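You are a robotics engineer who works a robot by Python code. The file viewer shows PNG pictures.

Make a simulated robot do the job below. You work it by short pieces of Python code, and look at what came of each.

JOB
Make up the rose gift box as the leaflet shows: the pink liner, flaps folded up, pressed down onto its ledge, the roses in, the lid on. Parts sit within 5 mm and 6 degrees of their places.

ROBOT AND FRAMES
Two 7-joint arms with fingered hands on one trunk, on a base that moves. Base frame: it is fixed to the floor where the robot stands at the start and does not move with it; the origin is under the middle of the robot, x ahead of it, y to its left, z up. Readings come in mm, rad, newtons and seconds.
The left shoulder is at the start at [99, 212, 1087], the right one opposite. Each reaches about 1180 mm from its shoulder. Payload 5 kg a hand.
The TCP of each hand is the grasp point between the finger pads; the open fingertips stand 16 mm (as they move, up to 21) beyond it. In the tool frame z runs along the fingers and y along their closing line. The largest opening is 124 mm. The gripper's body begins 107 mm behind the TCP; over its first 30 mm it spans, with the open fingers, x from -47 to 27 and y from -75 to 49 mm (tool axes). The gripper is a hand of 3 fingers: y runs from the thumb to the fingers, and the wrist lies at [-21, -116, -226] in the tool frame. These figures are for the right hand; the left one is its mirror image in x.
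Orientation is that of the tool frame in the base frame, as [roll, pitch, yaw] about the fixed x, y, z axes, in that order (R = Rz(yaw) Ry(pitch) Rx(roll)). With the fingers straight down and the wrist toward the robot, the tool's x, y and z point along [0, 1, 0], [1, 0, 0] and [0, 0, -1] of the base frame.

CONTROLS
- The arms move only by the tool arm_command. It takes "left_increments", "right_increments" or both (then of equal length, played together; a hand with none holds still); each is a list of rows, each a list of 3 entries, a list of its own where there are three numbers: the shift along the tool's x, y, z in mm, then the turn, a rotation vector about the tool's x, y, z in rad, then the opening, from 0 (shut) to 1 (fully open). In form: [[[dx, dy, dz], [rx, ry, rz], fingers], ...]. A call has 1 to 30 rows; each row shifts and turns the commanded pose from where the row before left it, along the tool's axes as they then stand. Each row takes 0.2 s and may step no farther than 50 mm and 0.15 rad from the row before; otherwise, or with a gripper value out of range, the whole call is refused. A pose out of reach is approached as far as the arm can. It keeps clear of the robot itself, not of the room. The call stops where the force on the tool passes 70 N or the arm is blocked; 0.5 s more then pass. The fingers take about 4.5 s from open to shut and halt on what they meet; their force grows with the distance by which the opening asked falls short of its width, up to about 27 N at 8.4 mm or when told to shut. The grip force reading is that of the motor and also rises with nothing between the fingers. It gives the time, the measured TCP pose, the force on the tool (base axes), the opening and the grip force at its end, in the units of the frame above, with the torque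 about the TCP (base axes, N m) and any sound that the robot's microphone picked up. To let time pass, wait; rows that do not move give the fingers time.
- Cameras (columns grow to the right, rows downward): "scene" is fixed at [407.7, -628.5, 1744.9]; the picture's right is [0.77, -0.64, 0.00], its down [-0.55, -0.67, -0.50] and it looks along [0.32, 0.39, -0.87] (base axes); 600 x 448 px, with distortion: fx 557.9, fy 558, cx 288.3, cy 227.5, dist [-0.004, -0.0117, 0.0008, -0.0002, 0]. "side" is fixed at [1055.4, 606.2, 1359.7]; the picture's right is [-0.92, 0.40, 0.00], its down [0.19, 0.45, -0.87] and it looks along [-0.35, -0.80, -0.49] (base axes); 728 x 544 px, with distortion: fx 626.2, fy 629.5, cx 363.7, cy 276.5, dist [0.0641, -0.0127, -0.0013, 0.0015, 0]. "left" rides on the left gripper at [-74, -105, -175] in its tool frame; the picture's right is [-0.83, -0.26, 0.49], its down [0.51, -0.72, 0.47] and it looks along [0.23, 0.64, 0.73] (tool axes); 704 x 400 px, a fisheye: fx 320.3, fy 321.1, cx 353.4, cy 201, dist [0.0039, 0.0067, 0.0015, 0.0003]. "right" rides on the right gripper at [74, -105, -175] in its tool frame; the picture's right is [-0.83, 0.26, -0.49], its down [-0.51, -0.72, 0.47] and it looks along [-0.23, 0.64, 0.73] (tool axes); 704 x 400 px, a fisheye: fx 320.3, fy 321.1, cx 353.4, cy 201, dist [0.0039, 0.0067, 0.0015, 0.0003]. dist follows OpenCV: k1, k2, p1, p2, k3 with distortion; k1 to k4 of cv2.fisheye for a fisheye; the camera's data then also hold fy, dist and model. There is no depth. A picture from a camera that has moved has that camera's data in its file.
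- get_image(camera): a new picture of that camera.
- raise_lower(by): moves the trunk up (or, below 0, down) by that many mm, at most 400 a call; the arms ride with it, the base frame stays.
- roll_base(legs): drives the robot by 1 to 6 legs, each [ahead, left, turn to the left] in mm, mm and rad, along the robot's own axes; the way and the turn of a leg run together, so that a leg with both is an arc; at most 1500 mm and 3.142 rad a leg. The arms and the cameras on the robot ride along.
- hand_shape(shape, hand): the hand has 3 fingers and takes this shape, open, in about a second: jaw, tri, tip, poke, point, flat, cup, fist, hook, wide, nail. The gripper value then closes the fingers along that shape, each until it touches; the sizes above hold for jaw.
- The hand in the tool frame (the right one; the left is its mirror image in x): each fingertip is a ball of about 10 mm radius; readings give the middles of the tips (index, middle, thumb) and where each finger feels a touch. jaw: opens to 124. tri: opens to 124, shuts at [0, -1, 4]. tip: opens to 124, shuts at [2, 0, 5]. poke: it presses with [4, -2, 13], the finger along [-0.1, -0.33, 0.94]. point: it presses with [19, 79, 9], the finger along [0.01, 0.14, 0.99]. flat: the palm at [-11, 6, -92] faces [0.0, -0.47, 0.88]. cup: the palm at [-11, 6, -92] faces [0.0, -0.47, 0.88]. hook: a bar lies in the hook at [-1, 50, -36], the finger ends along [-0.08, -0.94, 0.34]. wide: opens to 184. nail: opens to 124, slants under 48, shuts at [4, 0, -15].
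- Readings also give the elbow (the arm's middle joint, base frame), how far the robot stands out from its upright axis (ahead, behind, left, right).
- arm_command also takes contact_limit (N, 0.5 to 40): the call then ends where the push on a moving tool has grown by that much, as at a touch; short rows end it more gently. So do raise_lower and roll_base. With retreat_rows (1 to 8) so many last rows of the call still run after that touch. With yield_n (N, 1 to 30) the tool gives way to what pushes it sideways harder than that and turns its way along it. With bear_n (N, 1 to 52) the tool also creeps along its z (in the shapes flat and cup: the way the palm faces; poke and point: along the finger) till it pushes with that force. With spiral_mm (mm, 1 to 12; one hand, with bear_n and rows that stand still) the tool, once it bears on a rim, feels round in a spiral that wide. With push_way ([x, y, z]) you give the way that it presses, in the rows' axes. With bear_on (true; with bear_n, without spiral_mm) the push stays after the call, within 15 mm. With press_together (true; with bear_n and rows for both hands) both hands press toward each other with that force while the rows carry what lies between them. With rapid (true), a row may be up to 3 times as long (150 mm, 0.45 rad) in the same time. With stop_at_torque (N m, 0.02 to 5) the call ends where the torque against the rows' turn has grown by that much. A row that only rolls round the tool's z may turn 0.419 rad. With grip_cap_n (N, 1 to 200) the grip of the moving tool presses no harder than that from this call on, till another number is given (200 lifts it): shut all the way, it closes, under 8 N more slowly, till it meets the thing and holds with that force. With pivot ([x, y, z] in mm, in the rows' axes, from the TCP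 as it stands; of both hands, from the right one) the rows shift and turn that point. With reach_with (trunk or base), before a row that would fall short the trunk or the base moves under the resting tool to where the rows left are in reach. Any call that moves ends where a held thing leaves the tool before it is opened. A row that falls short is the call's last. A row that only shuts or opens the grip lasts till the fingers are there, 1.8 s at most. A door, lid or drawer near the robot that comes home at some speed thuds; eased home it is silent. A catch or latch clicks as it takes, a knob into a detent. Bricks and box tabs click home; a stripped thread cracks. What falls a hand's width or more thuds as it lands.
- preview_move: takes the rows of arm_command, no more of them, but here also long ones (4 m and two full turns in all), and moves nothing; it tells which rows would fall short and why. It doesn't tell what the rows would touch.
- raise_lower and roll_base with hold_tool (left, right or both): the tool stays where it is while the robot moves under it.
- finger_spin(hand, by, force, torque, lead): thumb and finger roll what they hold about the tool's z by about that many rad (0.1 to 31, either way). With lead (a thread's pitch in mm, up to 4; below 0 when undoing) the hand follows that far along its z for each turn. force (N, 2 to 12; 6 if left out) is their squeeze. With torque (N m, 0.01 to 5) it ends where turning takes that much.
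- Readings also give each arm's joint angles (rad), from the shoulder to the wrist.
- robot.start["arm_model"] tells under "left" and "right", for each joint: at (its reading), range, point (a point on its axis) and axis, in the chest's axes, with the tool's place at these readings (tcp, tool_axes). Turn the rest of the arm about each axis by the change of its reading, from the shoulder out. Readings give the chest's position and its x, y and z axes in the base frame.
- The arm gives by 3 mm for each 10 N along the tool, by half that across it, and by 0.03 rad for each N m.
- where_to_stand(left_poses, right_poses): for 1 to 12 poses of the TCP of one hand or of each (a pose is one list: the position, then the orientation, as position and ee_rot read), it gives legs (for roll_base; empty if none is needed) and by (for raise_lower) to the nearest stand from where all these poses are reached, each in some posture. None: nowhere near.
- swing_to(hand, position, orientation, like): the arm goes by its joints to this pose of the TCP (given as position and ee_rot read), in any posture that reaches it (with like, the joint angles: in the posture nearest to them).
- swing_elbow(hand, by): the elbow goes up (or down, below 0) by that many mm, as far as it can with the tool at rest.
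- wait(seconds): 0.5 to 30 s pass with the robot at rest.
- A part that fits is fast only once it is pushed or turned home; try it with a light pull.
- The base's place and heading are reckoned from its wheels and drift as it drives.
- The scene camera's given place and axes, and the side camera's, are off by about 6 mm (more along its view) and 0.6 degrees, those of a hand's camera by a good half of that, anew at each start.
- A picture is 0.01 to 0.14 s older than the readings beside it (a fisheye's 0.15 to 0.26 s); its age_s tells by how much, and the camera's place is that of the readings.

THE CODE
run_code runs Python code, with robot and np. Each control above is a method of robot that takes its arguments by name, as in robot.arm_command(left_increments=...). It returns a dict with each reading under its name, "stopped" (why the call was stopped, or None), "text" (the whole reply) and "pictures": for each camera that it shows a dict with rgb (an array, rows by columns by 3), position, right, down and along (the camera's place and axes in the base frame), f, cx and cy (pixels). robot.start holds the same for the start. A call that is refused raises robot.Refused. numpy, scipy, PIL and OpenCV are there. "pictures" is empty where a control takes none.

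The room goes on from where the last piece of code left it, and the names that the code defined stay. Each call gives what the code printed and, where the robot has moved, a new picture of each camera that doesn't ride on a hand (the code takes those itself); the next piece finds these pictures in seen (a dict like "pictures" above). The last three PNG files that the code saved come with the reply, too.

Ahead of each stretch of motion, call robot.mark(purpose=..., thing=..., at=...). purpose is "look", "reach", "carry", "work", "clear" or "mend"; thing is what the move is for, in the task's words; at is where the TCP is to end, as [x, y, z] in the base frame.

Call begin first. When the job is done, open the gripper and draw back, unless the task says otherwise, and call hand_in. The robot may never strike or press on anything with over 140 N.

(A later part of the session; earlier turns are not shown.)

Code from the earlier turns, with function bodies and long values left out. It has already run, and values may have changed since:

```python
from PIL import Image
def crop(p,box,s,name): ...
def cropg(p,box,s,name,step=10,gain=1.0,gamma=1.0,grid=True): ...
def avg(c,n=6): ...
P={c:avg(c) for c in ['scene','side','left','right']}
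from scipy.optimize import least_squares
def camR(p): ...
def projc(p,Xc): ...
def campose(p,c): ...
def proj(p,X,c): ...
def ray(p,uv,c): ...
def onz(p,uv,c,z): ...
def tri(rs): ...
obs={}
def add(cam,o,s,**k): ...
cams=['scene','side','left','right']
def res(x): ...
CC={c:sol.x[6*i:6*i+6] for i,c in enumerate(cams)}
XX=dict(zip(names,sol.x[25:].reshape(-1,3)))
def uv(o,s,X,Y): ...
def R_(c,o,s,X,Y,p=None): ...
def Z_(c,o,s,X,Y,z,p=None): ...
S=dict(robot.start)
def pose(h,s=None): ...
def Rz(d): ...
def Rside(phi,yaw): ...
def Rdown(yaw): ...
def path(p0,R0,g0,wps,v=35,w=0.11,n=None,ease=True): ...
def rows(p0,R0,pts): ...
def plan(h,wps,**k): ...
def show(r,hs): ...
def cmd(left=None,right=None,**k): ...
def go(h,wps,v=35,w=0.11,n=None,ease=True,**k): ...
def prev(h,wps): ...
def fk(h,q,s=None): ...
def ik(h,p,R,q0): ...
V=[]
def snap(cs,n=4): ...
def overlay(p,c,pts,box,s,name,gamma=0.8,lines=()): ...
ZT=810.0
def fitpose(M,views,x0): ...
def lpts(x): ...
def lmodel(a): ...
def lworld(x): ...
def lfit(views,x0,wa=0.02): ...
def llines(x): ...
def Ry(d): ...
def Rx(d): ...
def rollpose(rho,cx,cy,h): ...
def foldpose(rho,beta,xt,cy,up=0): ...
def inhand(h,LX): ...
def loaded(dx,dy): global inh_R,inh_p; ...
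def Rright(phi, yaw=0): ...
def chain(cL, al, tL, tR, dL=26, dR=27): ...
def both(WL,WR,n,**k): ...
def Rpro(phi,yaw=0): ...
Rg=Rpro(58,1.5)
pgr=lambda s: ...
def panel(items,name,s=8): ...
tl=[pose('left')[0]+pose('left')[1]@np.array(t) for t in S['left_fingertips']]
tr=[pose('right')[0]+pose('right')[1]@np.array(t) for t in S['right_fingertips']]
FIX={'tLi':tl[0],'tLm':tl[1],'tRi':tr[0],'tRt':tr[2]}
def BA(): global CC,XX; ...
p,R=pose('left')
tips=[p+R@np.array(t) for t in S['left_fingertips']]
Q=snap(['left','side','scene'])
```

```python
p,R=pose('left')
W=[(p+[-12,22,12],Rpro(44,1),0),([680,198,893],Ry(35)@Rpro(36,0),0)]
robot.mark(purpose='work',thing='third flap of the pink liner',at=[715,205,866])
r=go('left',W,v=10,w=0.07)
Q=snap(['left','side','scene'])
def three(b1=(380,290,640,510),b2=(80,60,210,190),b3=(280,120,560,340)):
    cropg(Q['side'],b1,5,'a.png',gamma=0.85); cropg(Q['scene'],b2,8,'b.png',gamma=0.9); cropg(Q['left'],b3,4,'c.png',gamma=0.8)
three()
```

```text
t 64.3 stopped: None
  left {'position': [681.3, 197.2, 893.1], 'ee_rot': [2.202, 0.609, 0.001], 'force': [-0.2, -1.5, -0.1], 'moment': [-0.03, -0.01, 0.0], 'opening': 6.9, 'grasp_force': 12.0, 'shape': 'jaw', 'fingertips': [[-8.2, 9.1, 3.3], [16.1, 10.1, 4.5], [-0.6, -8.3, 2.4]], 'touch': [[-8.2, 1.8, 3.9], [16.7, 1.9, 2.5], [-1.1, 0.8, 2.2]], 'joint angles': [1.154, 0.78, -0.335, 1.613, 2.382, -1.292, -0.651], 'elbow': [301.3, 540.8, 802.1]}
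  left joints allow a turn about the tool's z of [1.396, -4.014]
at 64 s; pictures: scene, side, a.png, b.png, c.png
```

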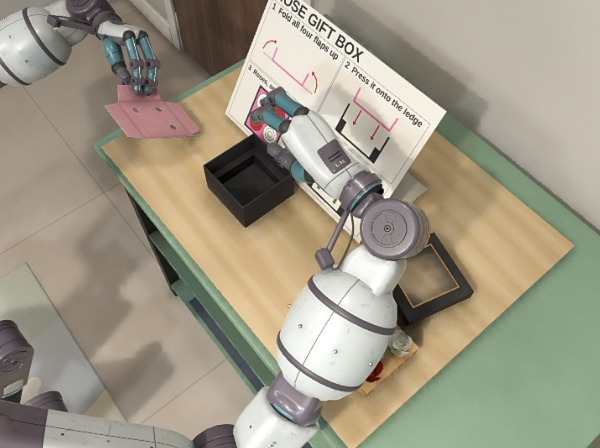

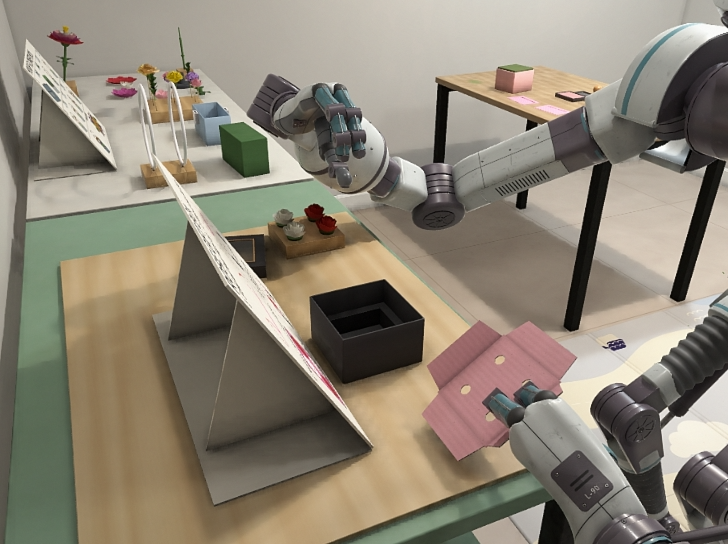

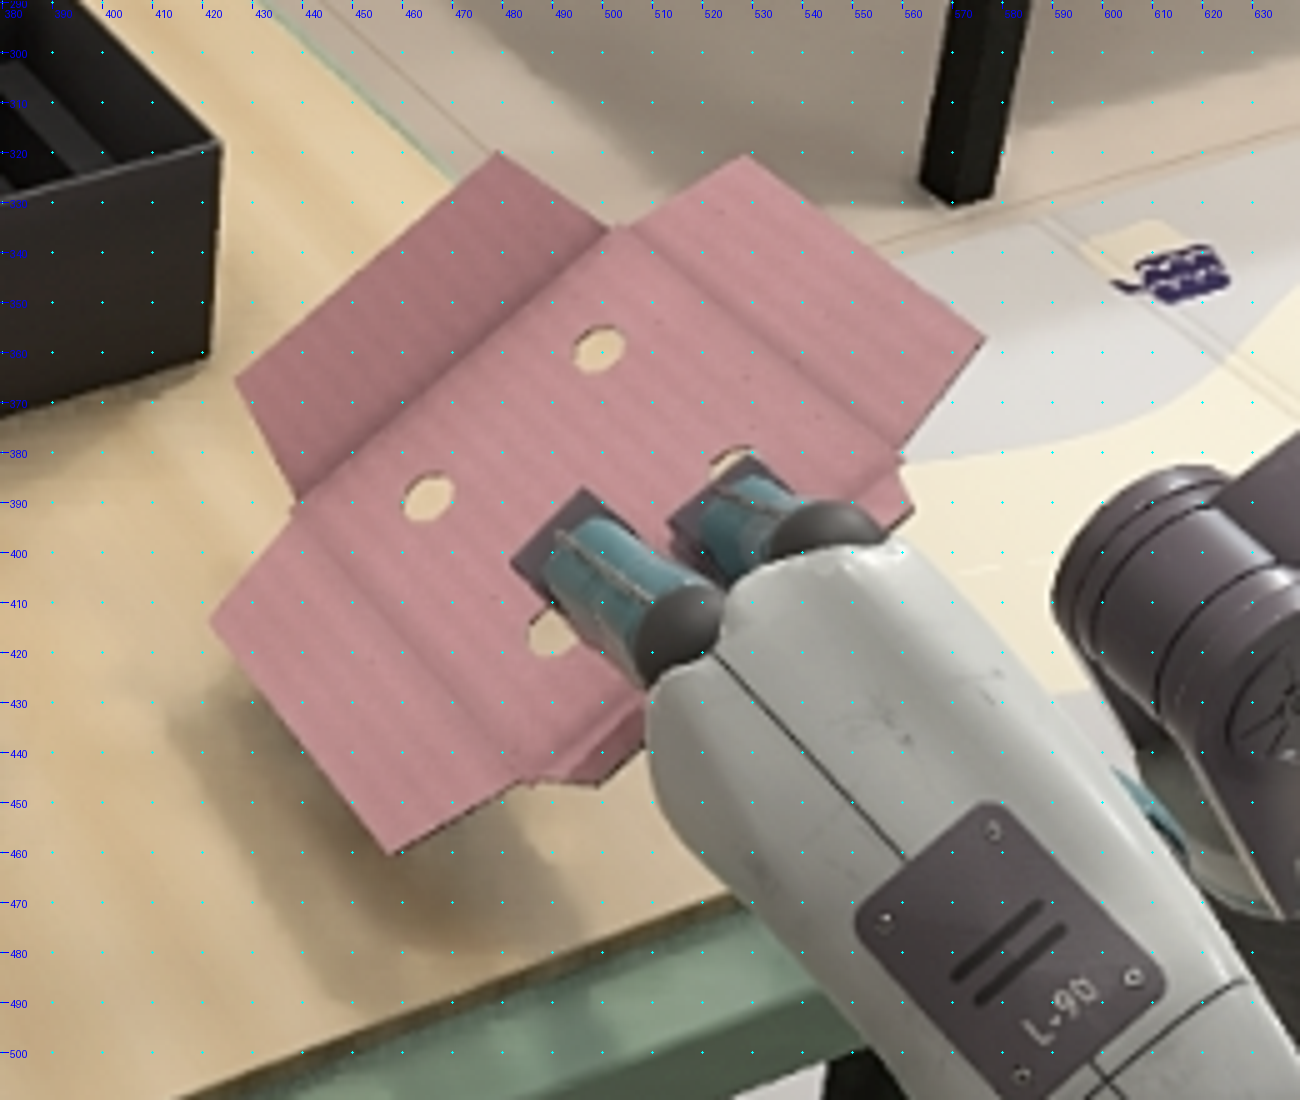

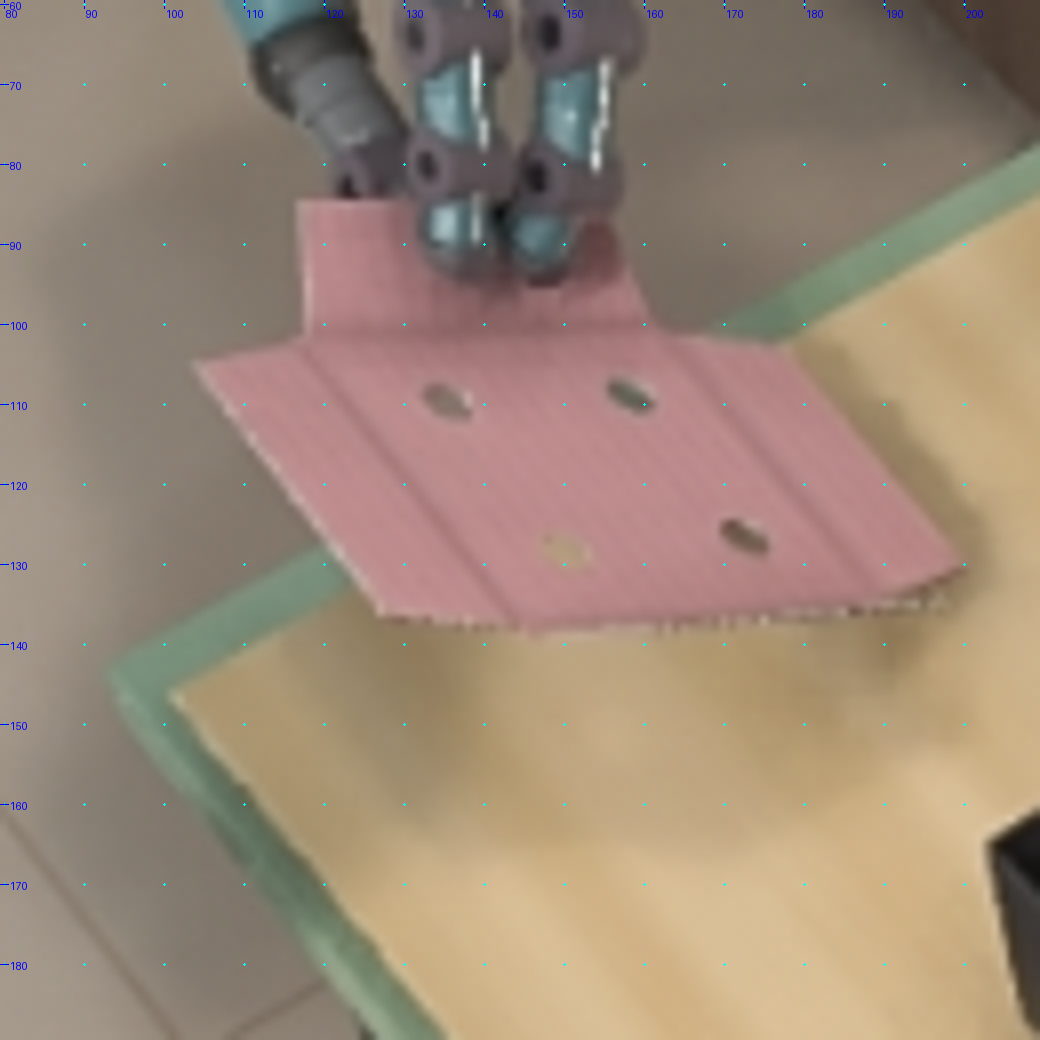

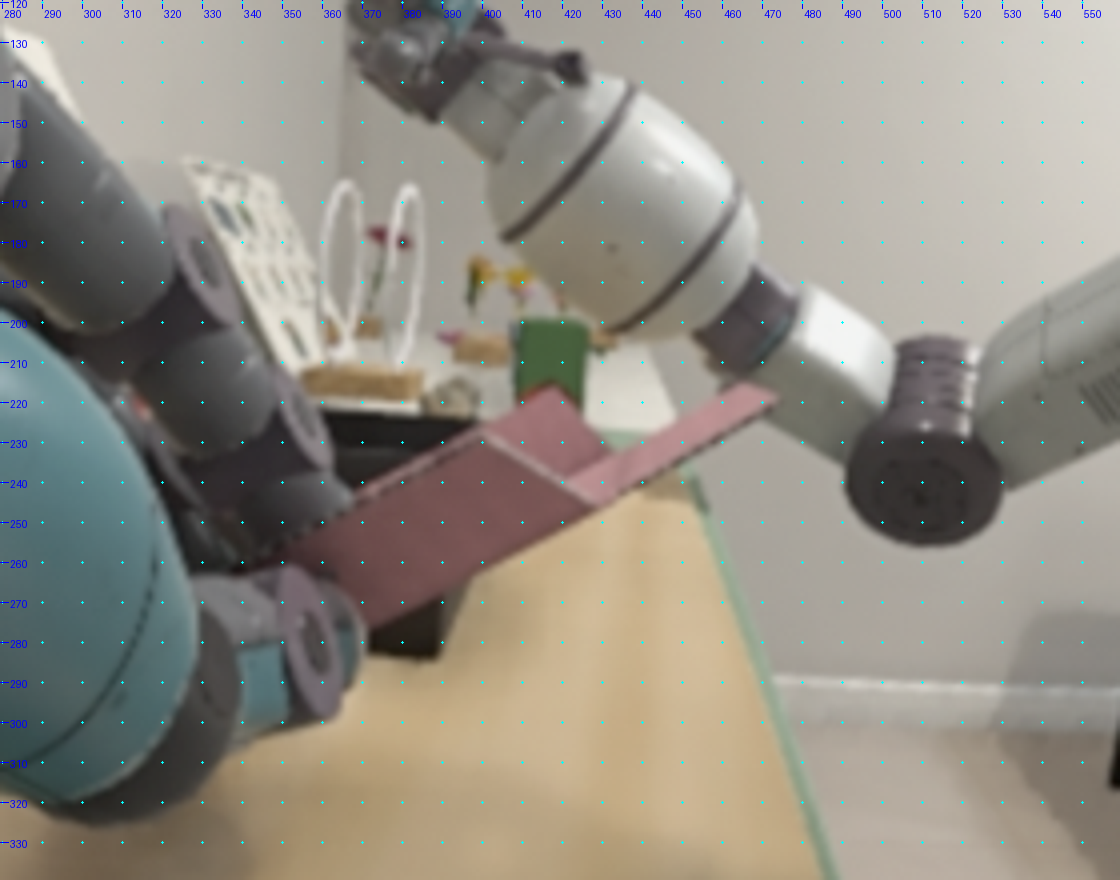

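```python
vs=[('side',Q['side'],(380,290),5,dict(fRF=(233,378),fFR=(206,622),fRN=(498,149),fFL=(389,855),fLF=(599,785),fLN=(915,510),fNR=(745,153),fNL=(987,338),hFR=(429,497),hNR=(599,349))),
('scene',Q['scene'],(80,60),8,dict(fFR=(968,569),hFL=(630,396),hFR=(744,537),hNR=(566,552),hNL=(447,401),fLN=(297,200),fNL=(188,361),fNR=(378,616))),
('left',Q['left'],(280,120),4,dict(fRN=(556,383),fNR=(745,381),fNL=(779,399),fLN=(479,428)))]
LX=lfit(vs,[675,125,880,35,0,0,0,0,35,42],wa=0.02)
un_p,un_R=inhand('left',LX)
W_=lworld(LX); print(W_['fFL'],W_['fFR'])
XT=748; CY=125; W=[]
for rho,beta,dx,dy,up in [(45,45,0,0,0),(52,41,6,5,-1),(61,31,9,8,-1.5),(71,20,10,8,-1.5)]:
    loaded(dx,dy); inh_p=un_p+[0,-0.25*dx,0.35*dx]; W.append((*foldpose(rho,beta,XT,CY,up),0))
for w_ in W: print(w_[0])
r=go('left',W,v=8,w=0.07)
Q=snap(['left','side','scene']); three()
```

```text
liner xyz, roll(y) pitch(x) yaw, F N L R [673.35 125.03 878.39  33.75   3.25  -1.71   1.06  -0.85  36.04  42.28] rms 0.4258466686215356
tcp in liner [-1.07 73.09 12.02] [array([-9.31, 68.9 , 11.61]), array([15.61, 69.85, 11.94]), array([-2.2 , 70.82, 11.54])]
[749.26 170.48 831.99] [746.57  80.67 826.89]
[692.67 198.09 883.33]
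[698.8  196.59 885.32]
[704.77 195.84 883.51]
[712.28 195.59 879.27]
t 67.6 stopped: None
  left {'position': [712.1, 196.1, 878.6], 'ee_rot': [2.354, 1.395, 0.044], 'force': [0.2, 0.4, 0.4], 'moment': [0.02, -0.01, 0.0], 'opening': 6.8, 'grasp_force': 11.9, 'shape': 'jaw', 'fingertips': [[-8.3, 9.5, 2.4], [16.4, 11.0, 3.8], [-0.6, -8.3, 2.4]], 'touch': [[-7.1, 1.1, 3.0], [17.4, 2.8, 3.5], [-1.7, 0.7, 2.0]], 'joint angles': [1.321, 0.773, -0.583, 1.395, 2.463, -1.395, -0.033], 'elbow': [348.0, 532.0, 834.4]}
  left joints allow a turn about the tool's z of [1.222, -2.443]
at 68 s; pictures: scene, side, a.png, b.png, c.png
```

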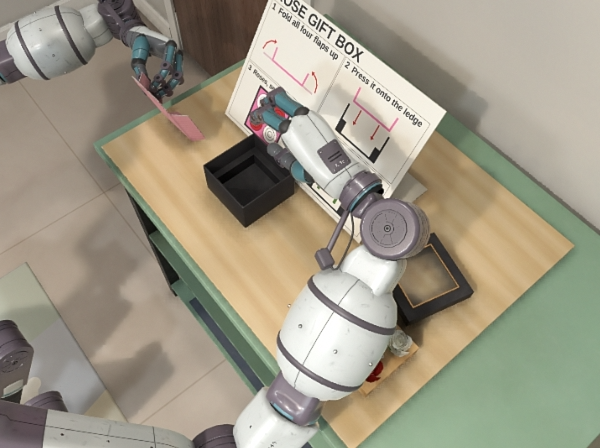

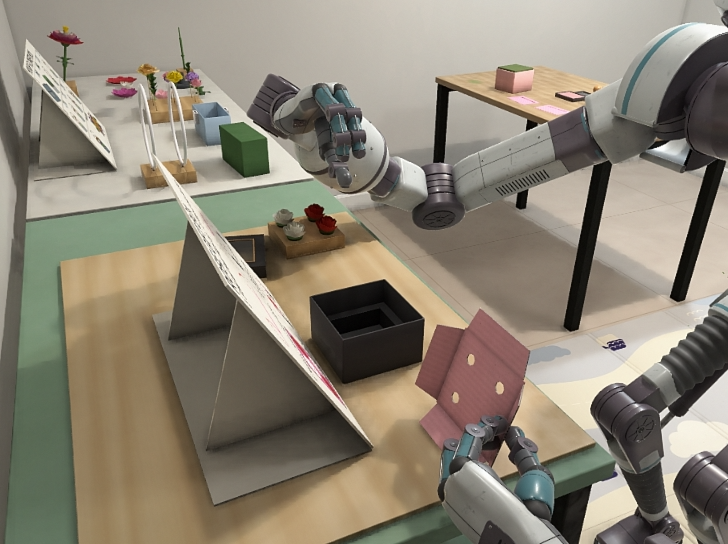

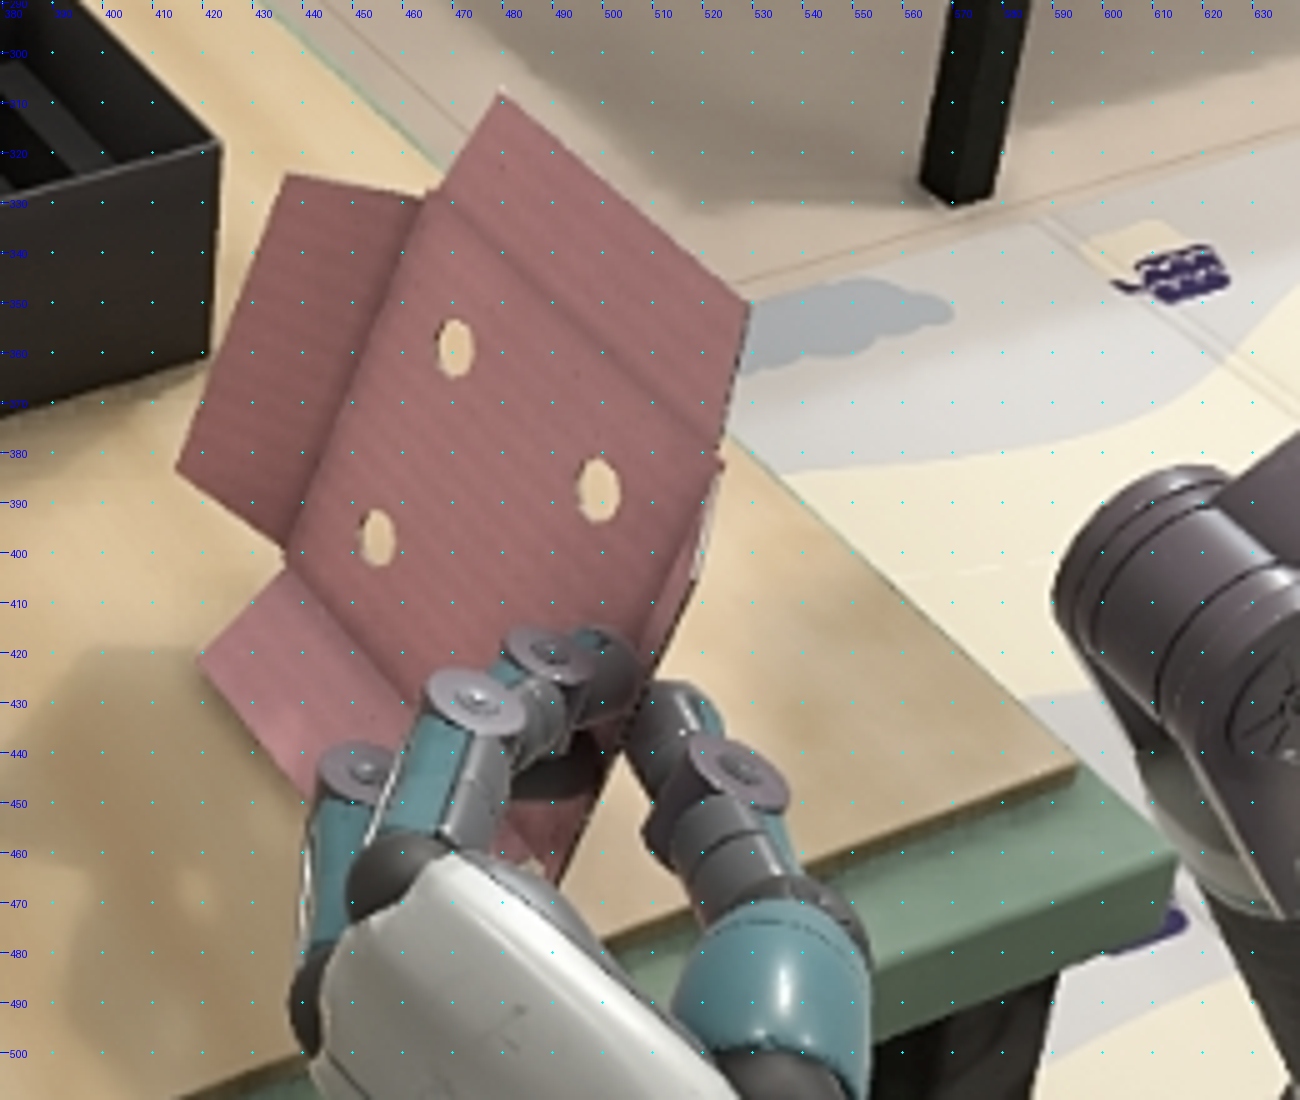

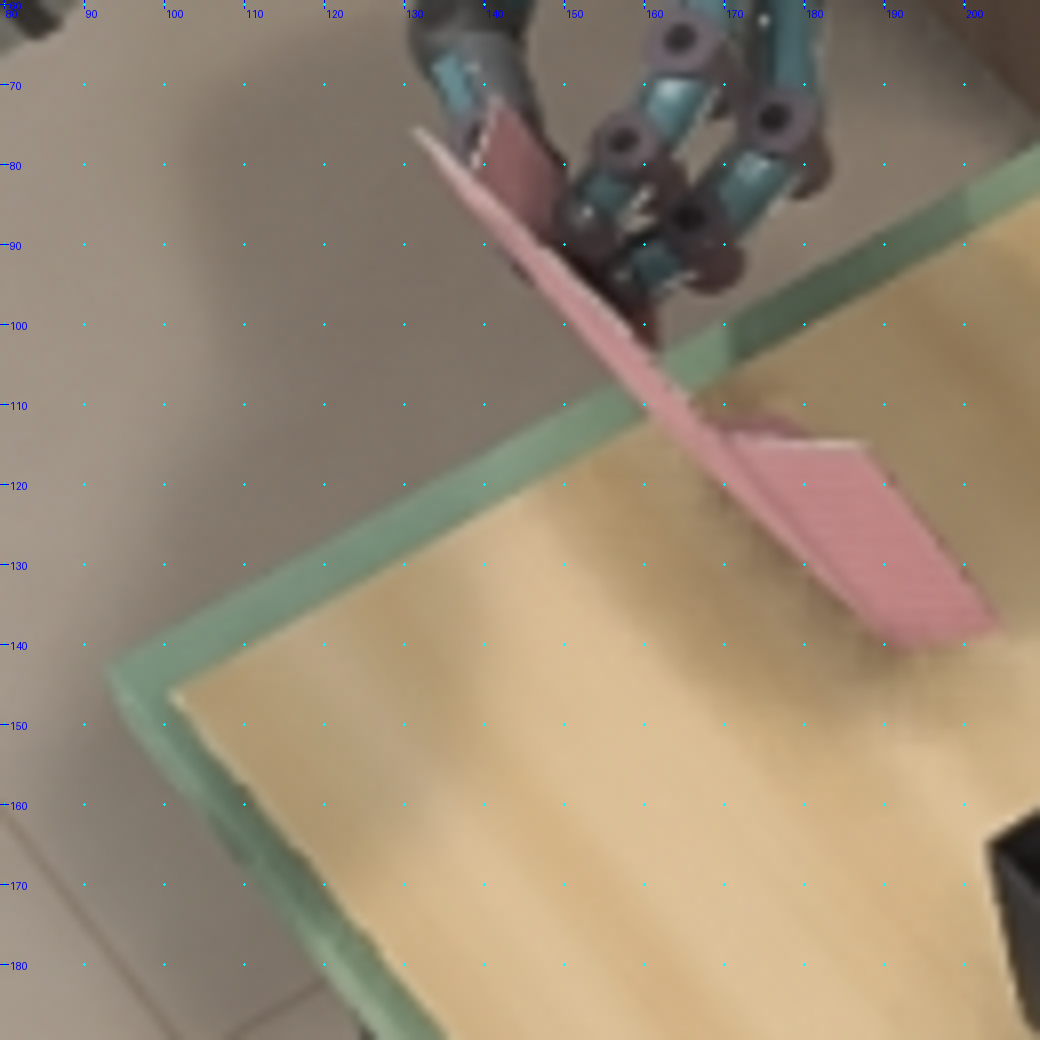

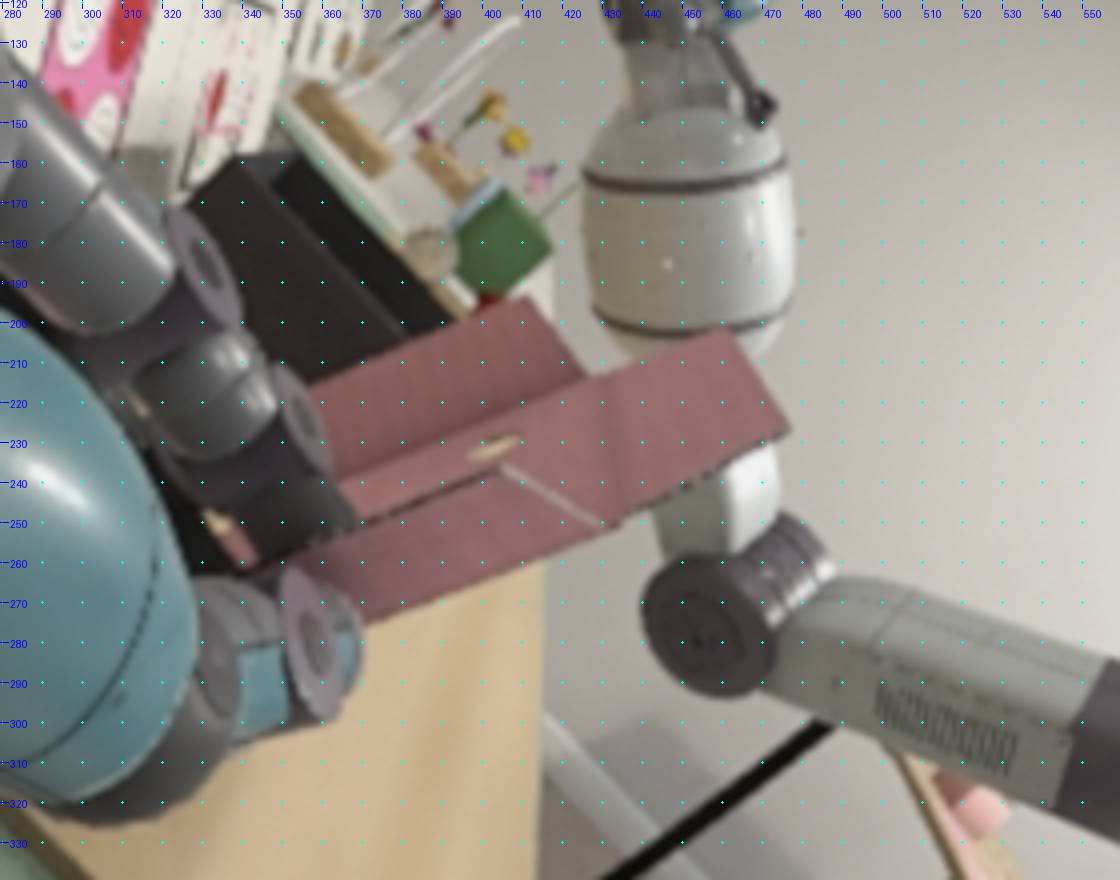

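```python
vs=[('side',Q['side'],(380,290),5,dict(fRF=(174,468),fFR=(193,660),fRN=(287,172),fNR=(501,88),fNL=(752,304),hFR=(377,537),hNR=(455,348),hNL=(598,489))),
('scene',Q['scene'],(80,60),8,dict(fFR=(1003,626),fRF=(864,440),fLN=(497,94),fNL=(411,127))),
('left',Q['left'],(280,120),4,dict(fRN=(527,294),fNR=(726,325),fNL=(792,430),fLN=(500,466),hNR=(494,446)))]
LX=lfit(vs,[700,125,873,70,0,0,45,0,42,42],wa=0.02)
inh_p,inh_R=inhand('left',LX)
W_=lworld(LX); print(W_['fFL'],W_['fFR'])
XT=W_['fFL'][0]; CY=W_['fFL'][1]-45
W=[(*foldpose(rho,beta,XT,CY,-2),0) for rho,beta in [(81,14),(91,6)]]
for w_ in W: print(w_[0],[w_[0]+w_[1]@np.array(t) for t in ([32,40,-45],[47,49,-107])])
r=go('left',W,v=8,w=0.07)
Q=snap(['left','side','scene']); three(b2=(100,50,230,180))
```

```text
liner xyz, roll(y) pitch(x) yaw, F N L R [699.21 124.06 877.17  73.25  -2.56   2.36  47.51   1.3   46.69  43.44] rms 4.852874389952953
tcp in liner [ 0.14 71.32 16.5 ] [array([-6.94, 68.11, 15.97]), array([17.54, 67.64, 13.95]), array([-1.57, 69.34, 15.77])]
[744.11 167.87 807.71] [747.81  78.04 811.74]
[718.64 194.19 874.04] [array([780.  , 198.98, 844.69]), array([830.81, 236.95, 833.42])]
[727.55 194.19 867.14] [array([782.88, 198.98, 827.58]), array([830.96, 236.95, 807.66])]
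t 69.4 stopped: None
  left {'position': [728.5, 194.2, 868.1], 'ee_rot': [-1.084, 1.427, 2.833], 'force': [1.1, -0.9, 0.4], 'moment': [-0.03, -0.02, 0.02], 'opening': 5.1, 'grasp_force': 12.1, 'shape': 'jaw', 'fingertips': [[-7.6, 7.4, 4.3], [15.0, 11.3, 4.0], [-0.5, -9.4, 2.1]], 'touch': [[-7.7, 1.1, 2.2], [15.9, 3.0, 4.5], [-1.1, -0.2, 2.7]], 'joint angles': [1.375, 0.74, -0.665, 1.288, 2.485, -1.471, 0.213], 'elbow': [367.7, 518.3, 834.7]}
  left joints allow a turn about the tool's z of [1.396, -1.745]
at 69 s; pictures: scene, side, a.png, b.png, c.png
```

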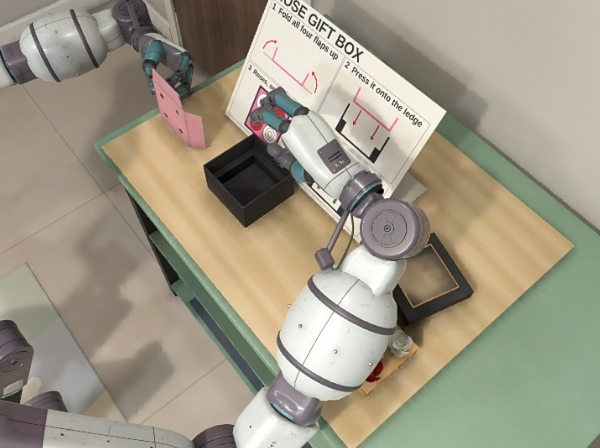

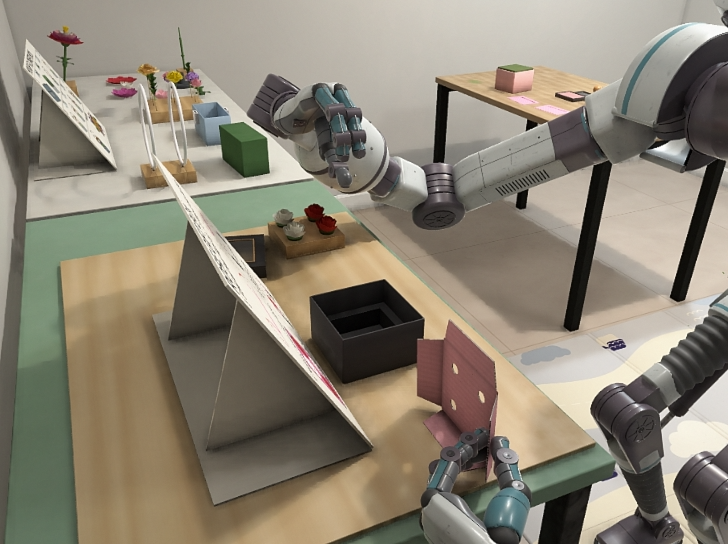

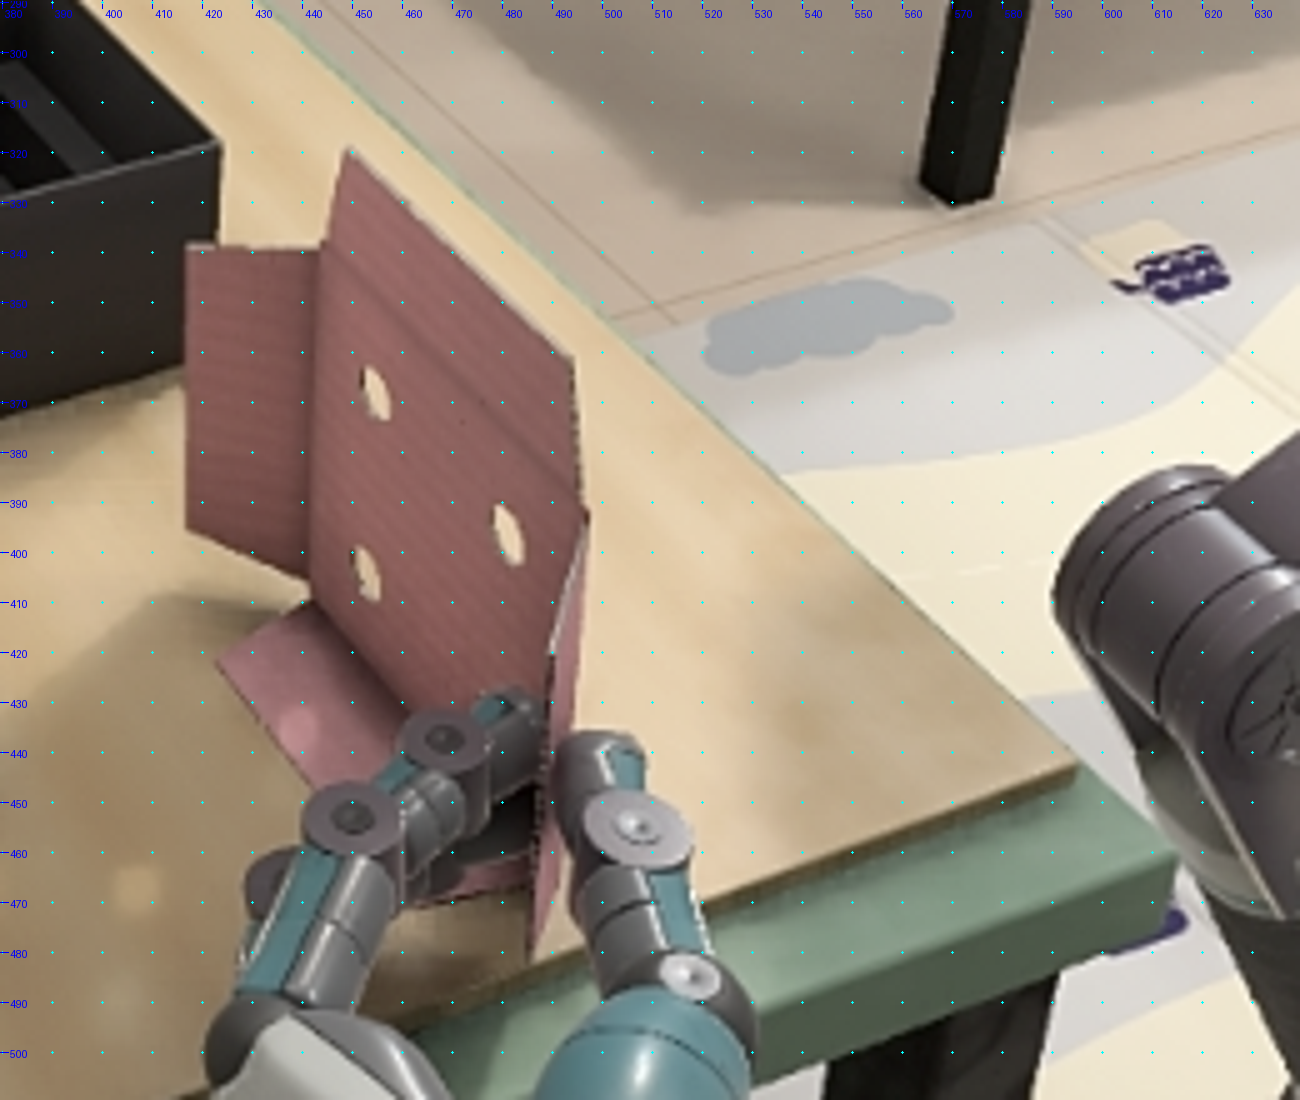

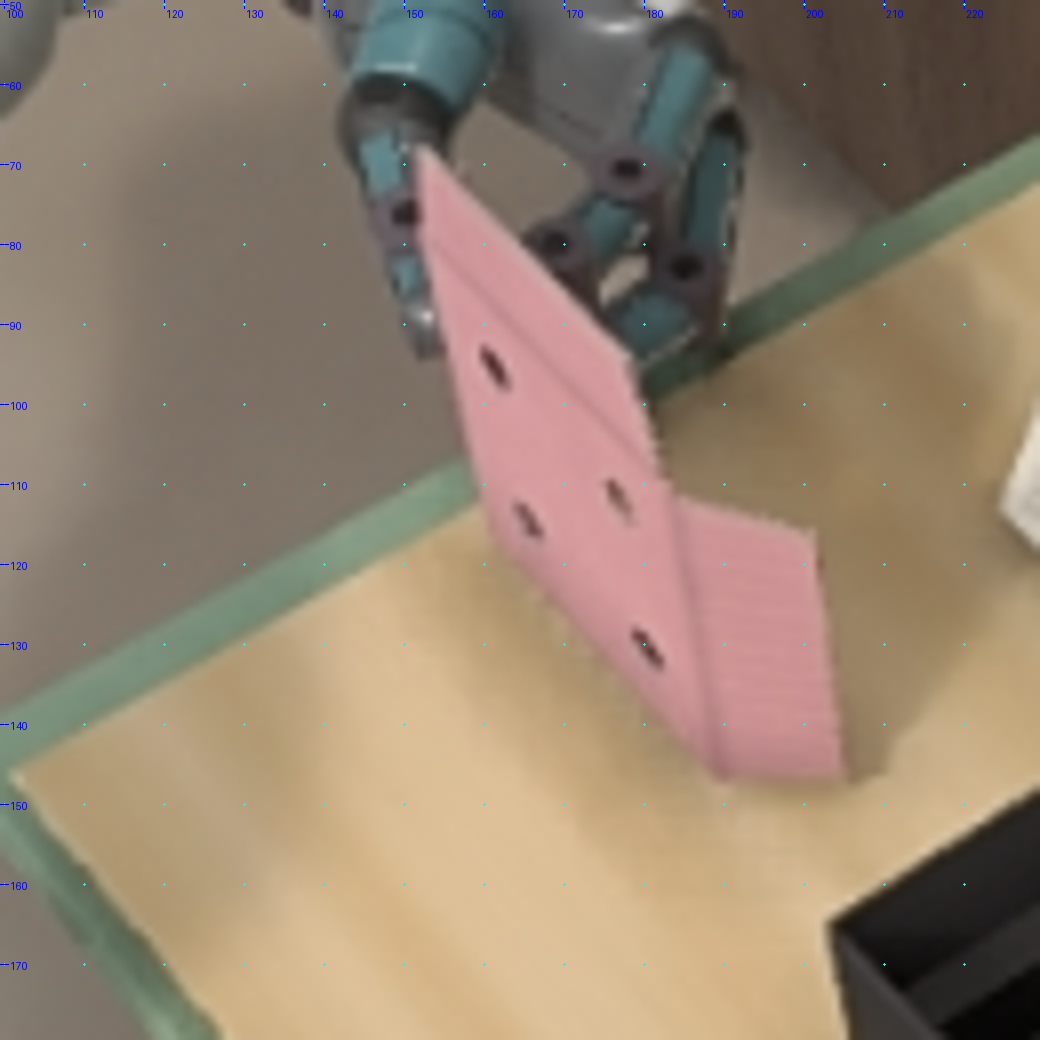

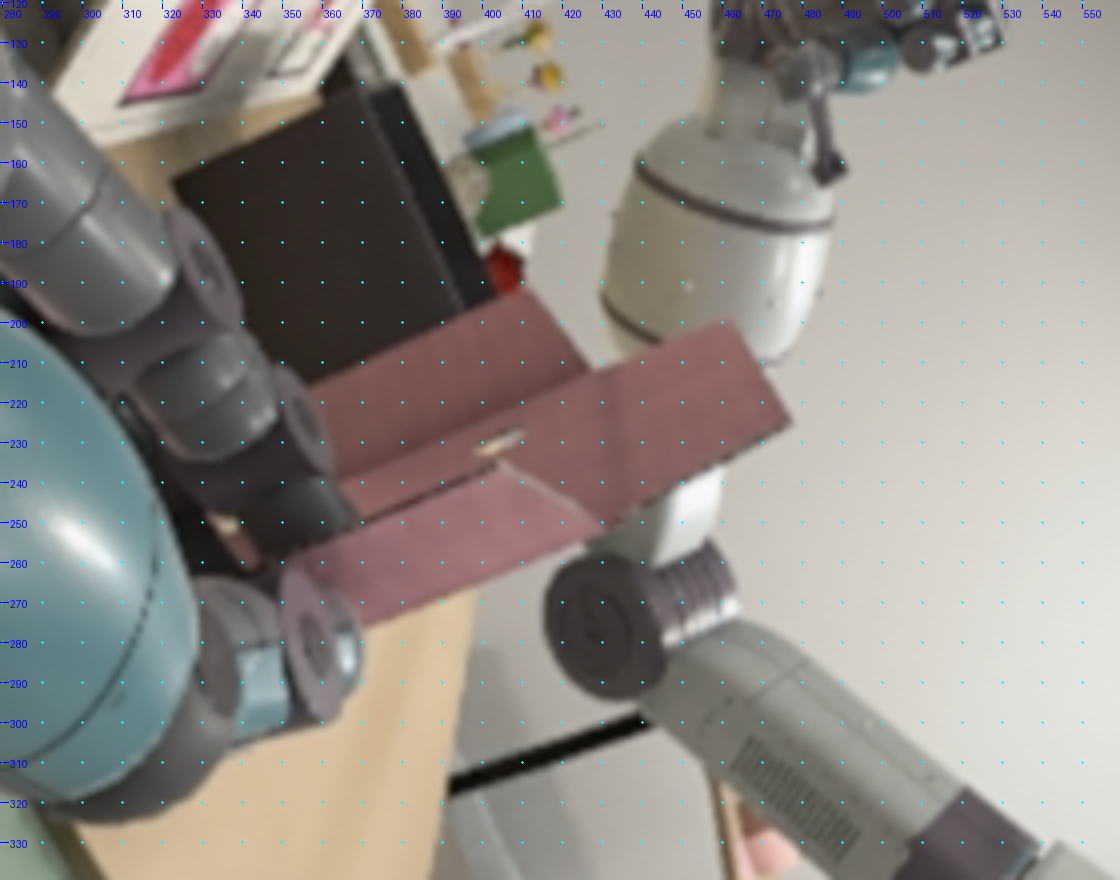

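```python
p,R=pose('left')
W=[([712,196,890],Ry(76)@Rpro(42,0),0),([700,198,893],Ry(20)@Rpro(36,0),0),([690,198,893],Ry(-35)@Rpro(34,0),0)]
robot.mark(purpose='work',thing='fourth flap of the pink liner',at=[650,195,868])
r=go('left',W,v=10,w=0.105)
Q=snap(['left','side','scene']); three(b2=(100,50,230,180))
```

```text
t 75.3 stopped: None
  left {'position': [688.9, 198.3, 891.9], 'ee_rot': [2.158, -0.61, 0.005], 'force': [-0.3, -0.2, -0.3], 'moment': [0.0, 0.0, -0.05], 'opening': 4.9, 'grasp_force': 12.3, 'shape': 'jaw', 'fingertips': [[-7.6, 7.4, 4.3], [16.2, 10.2, 4.7], [-0.5, -9.4, 2.1]], 'touch': [[-7.9, 0.8, 2.7], [16.5, 2.5, 3.6], [-0.6, -0.5, 3.1]], 'joint angles': [1.04, 0.625, -0.065, 1.716, 2.241, -1.438, -1.696], 'elbow': [288.7, 488.6, 745.8]}
  left joints allow a turn about the tool's z of [1.745, -1.571]
at 75 s; pictures: scene, side, a.png, b.png, c.png
```

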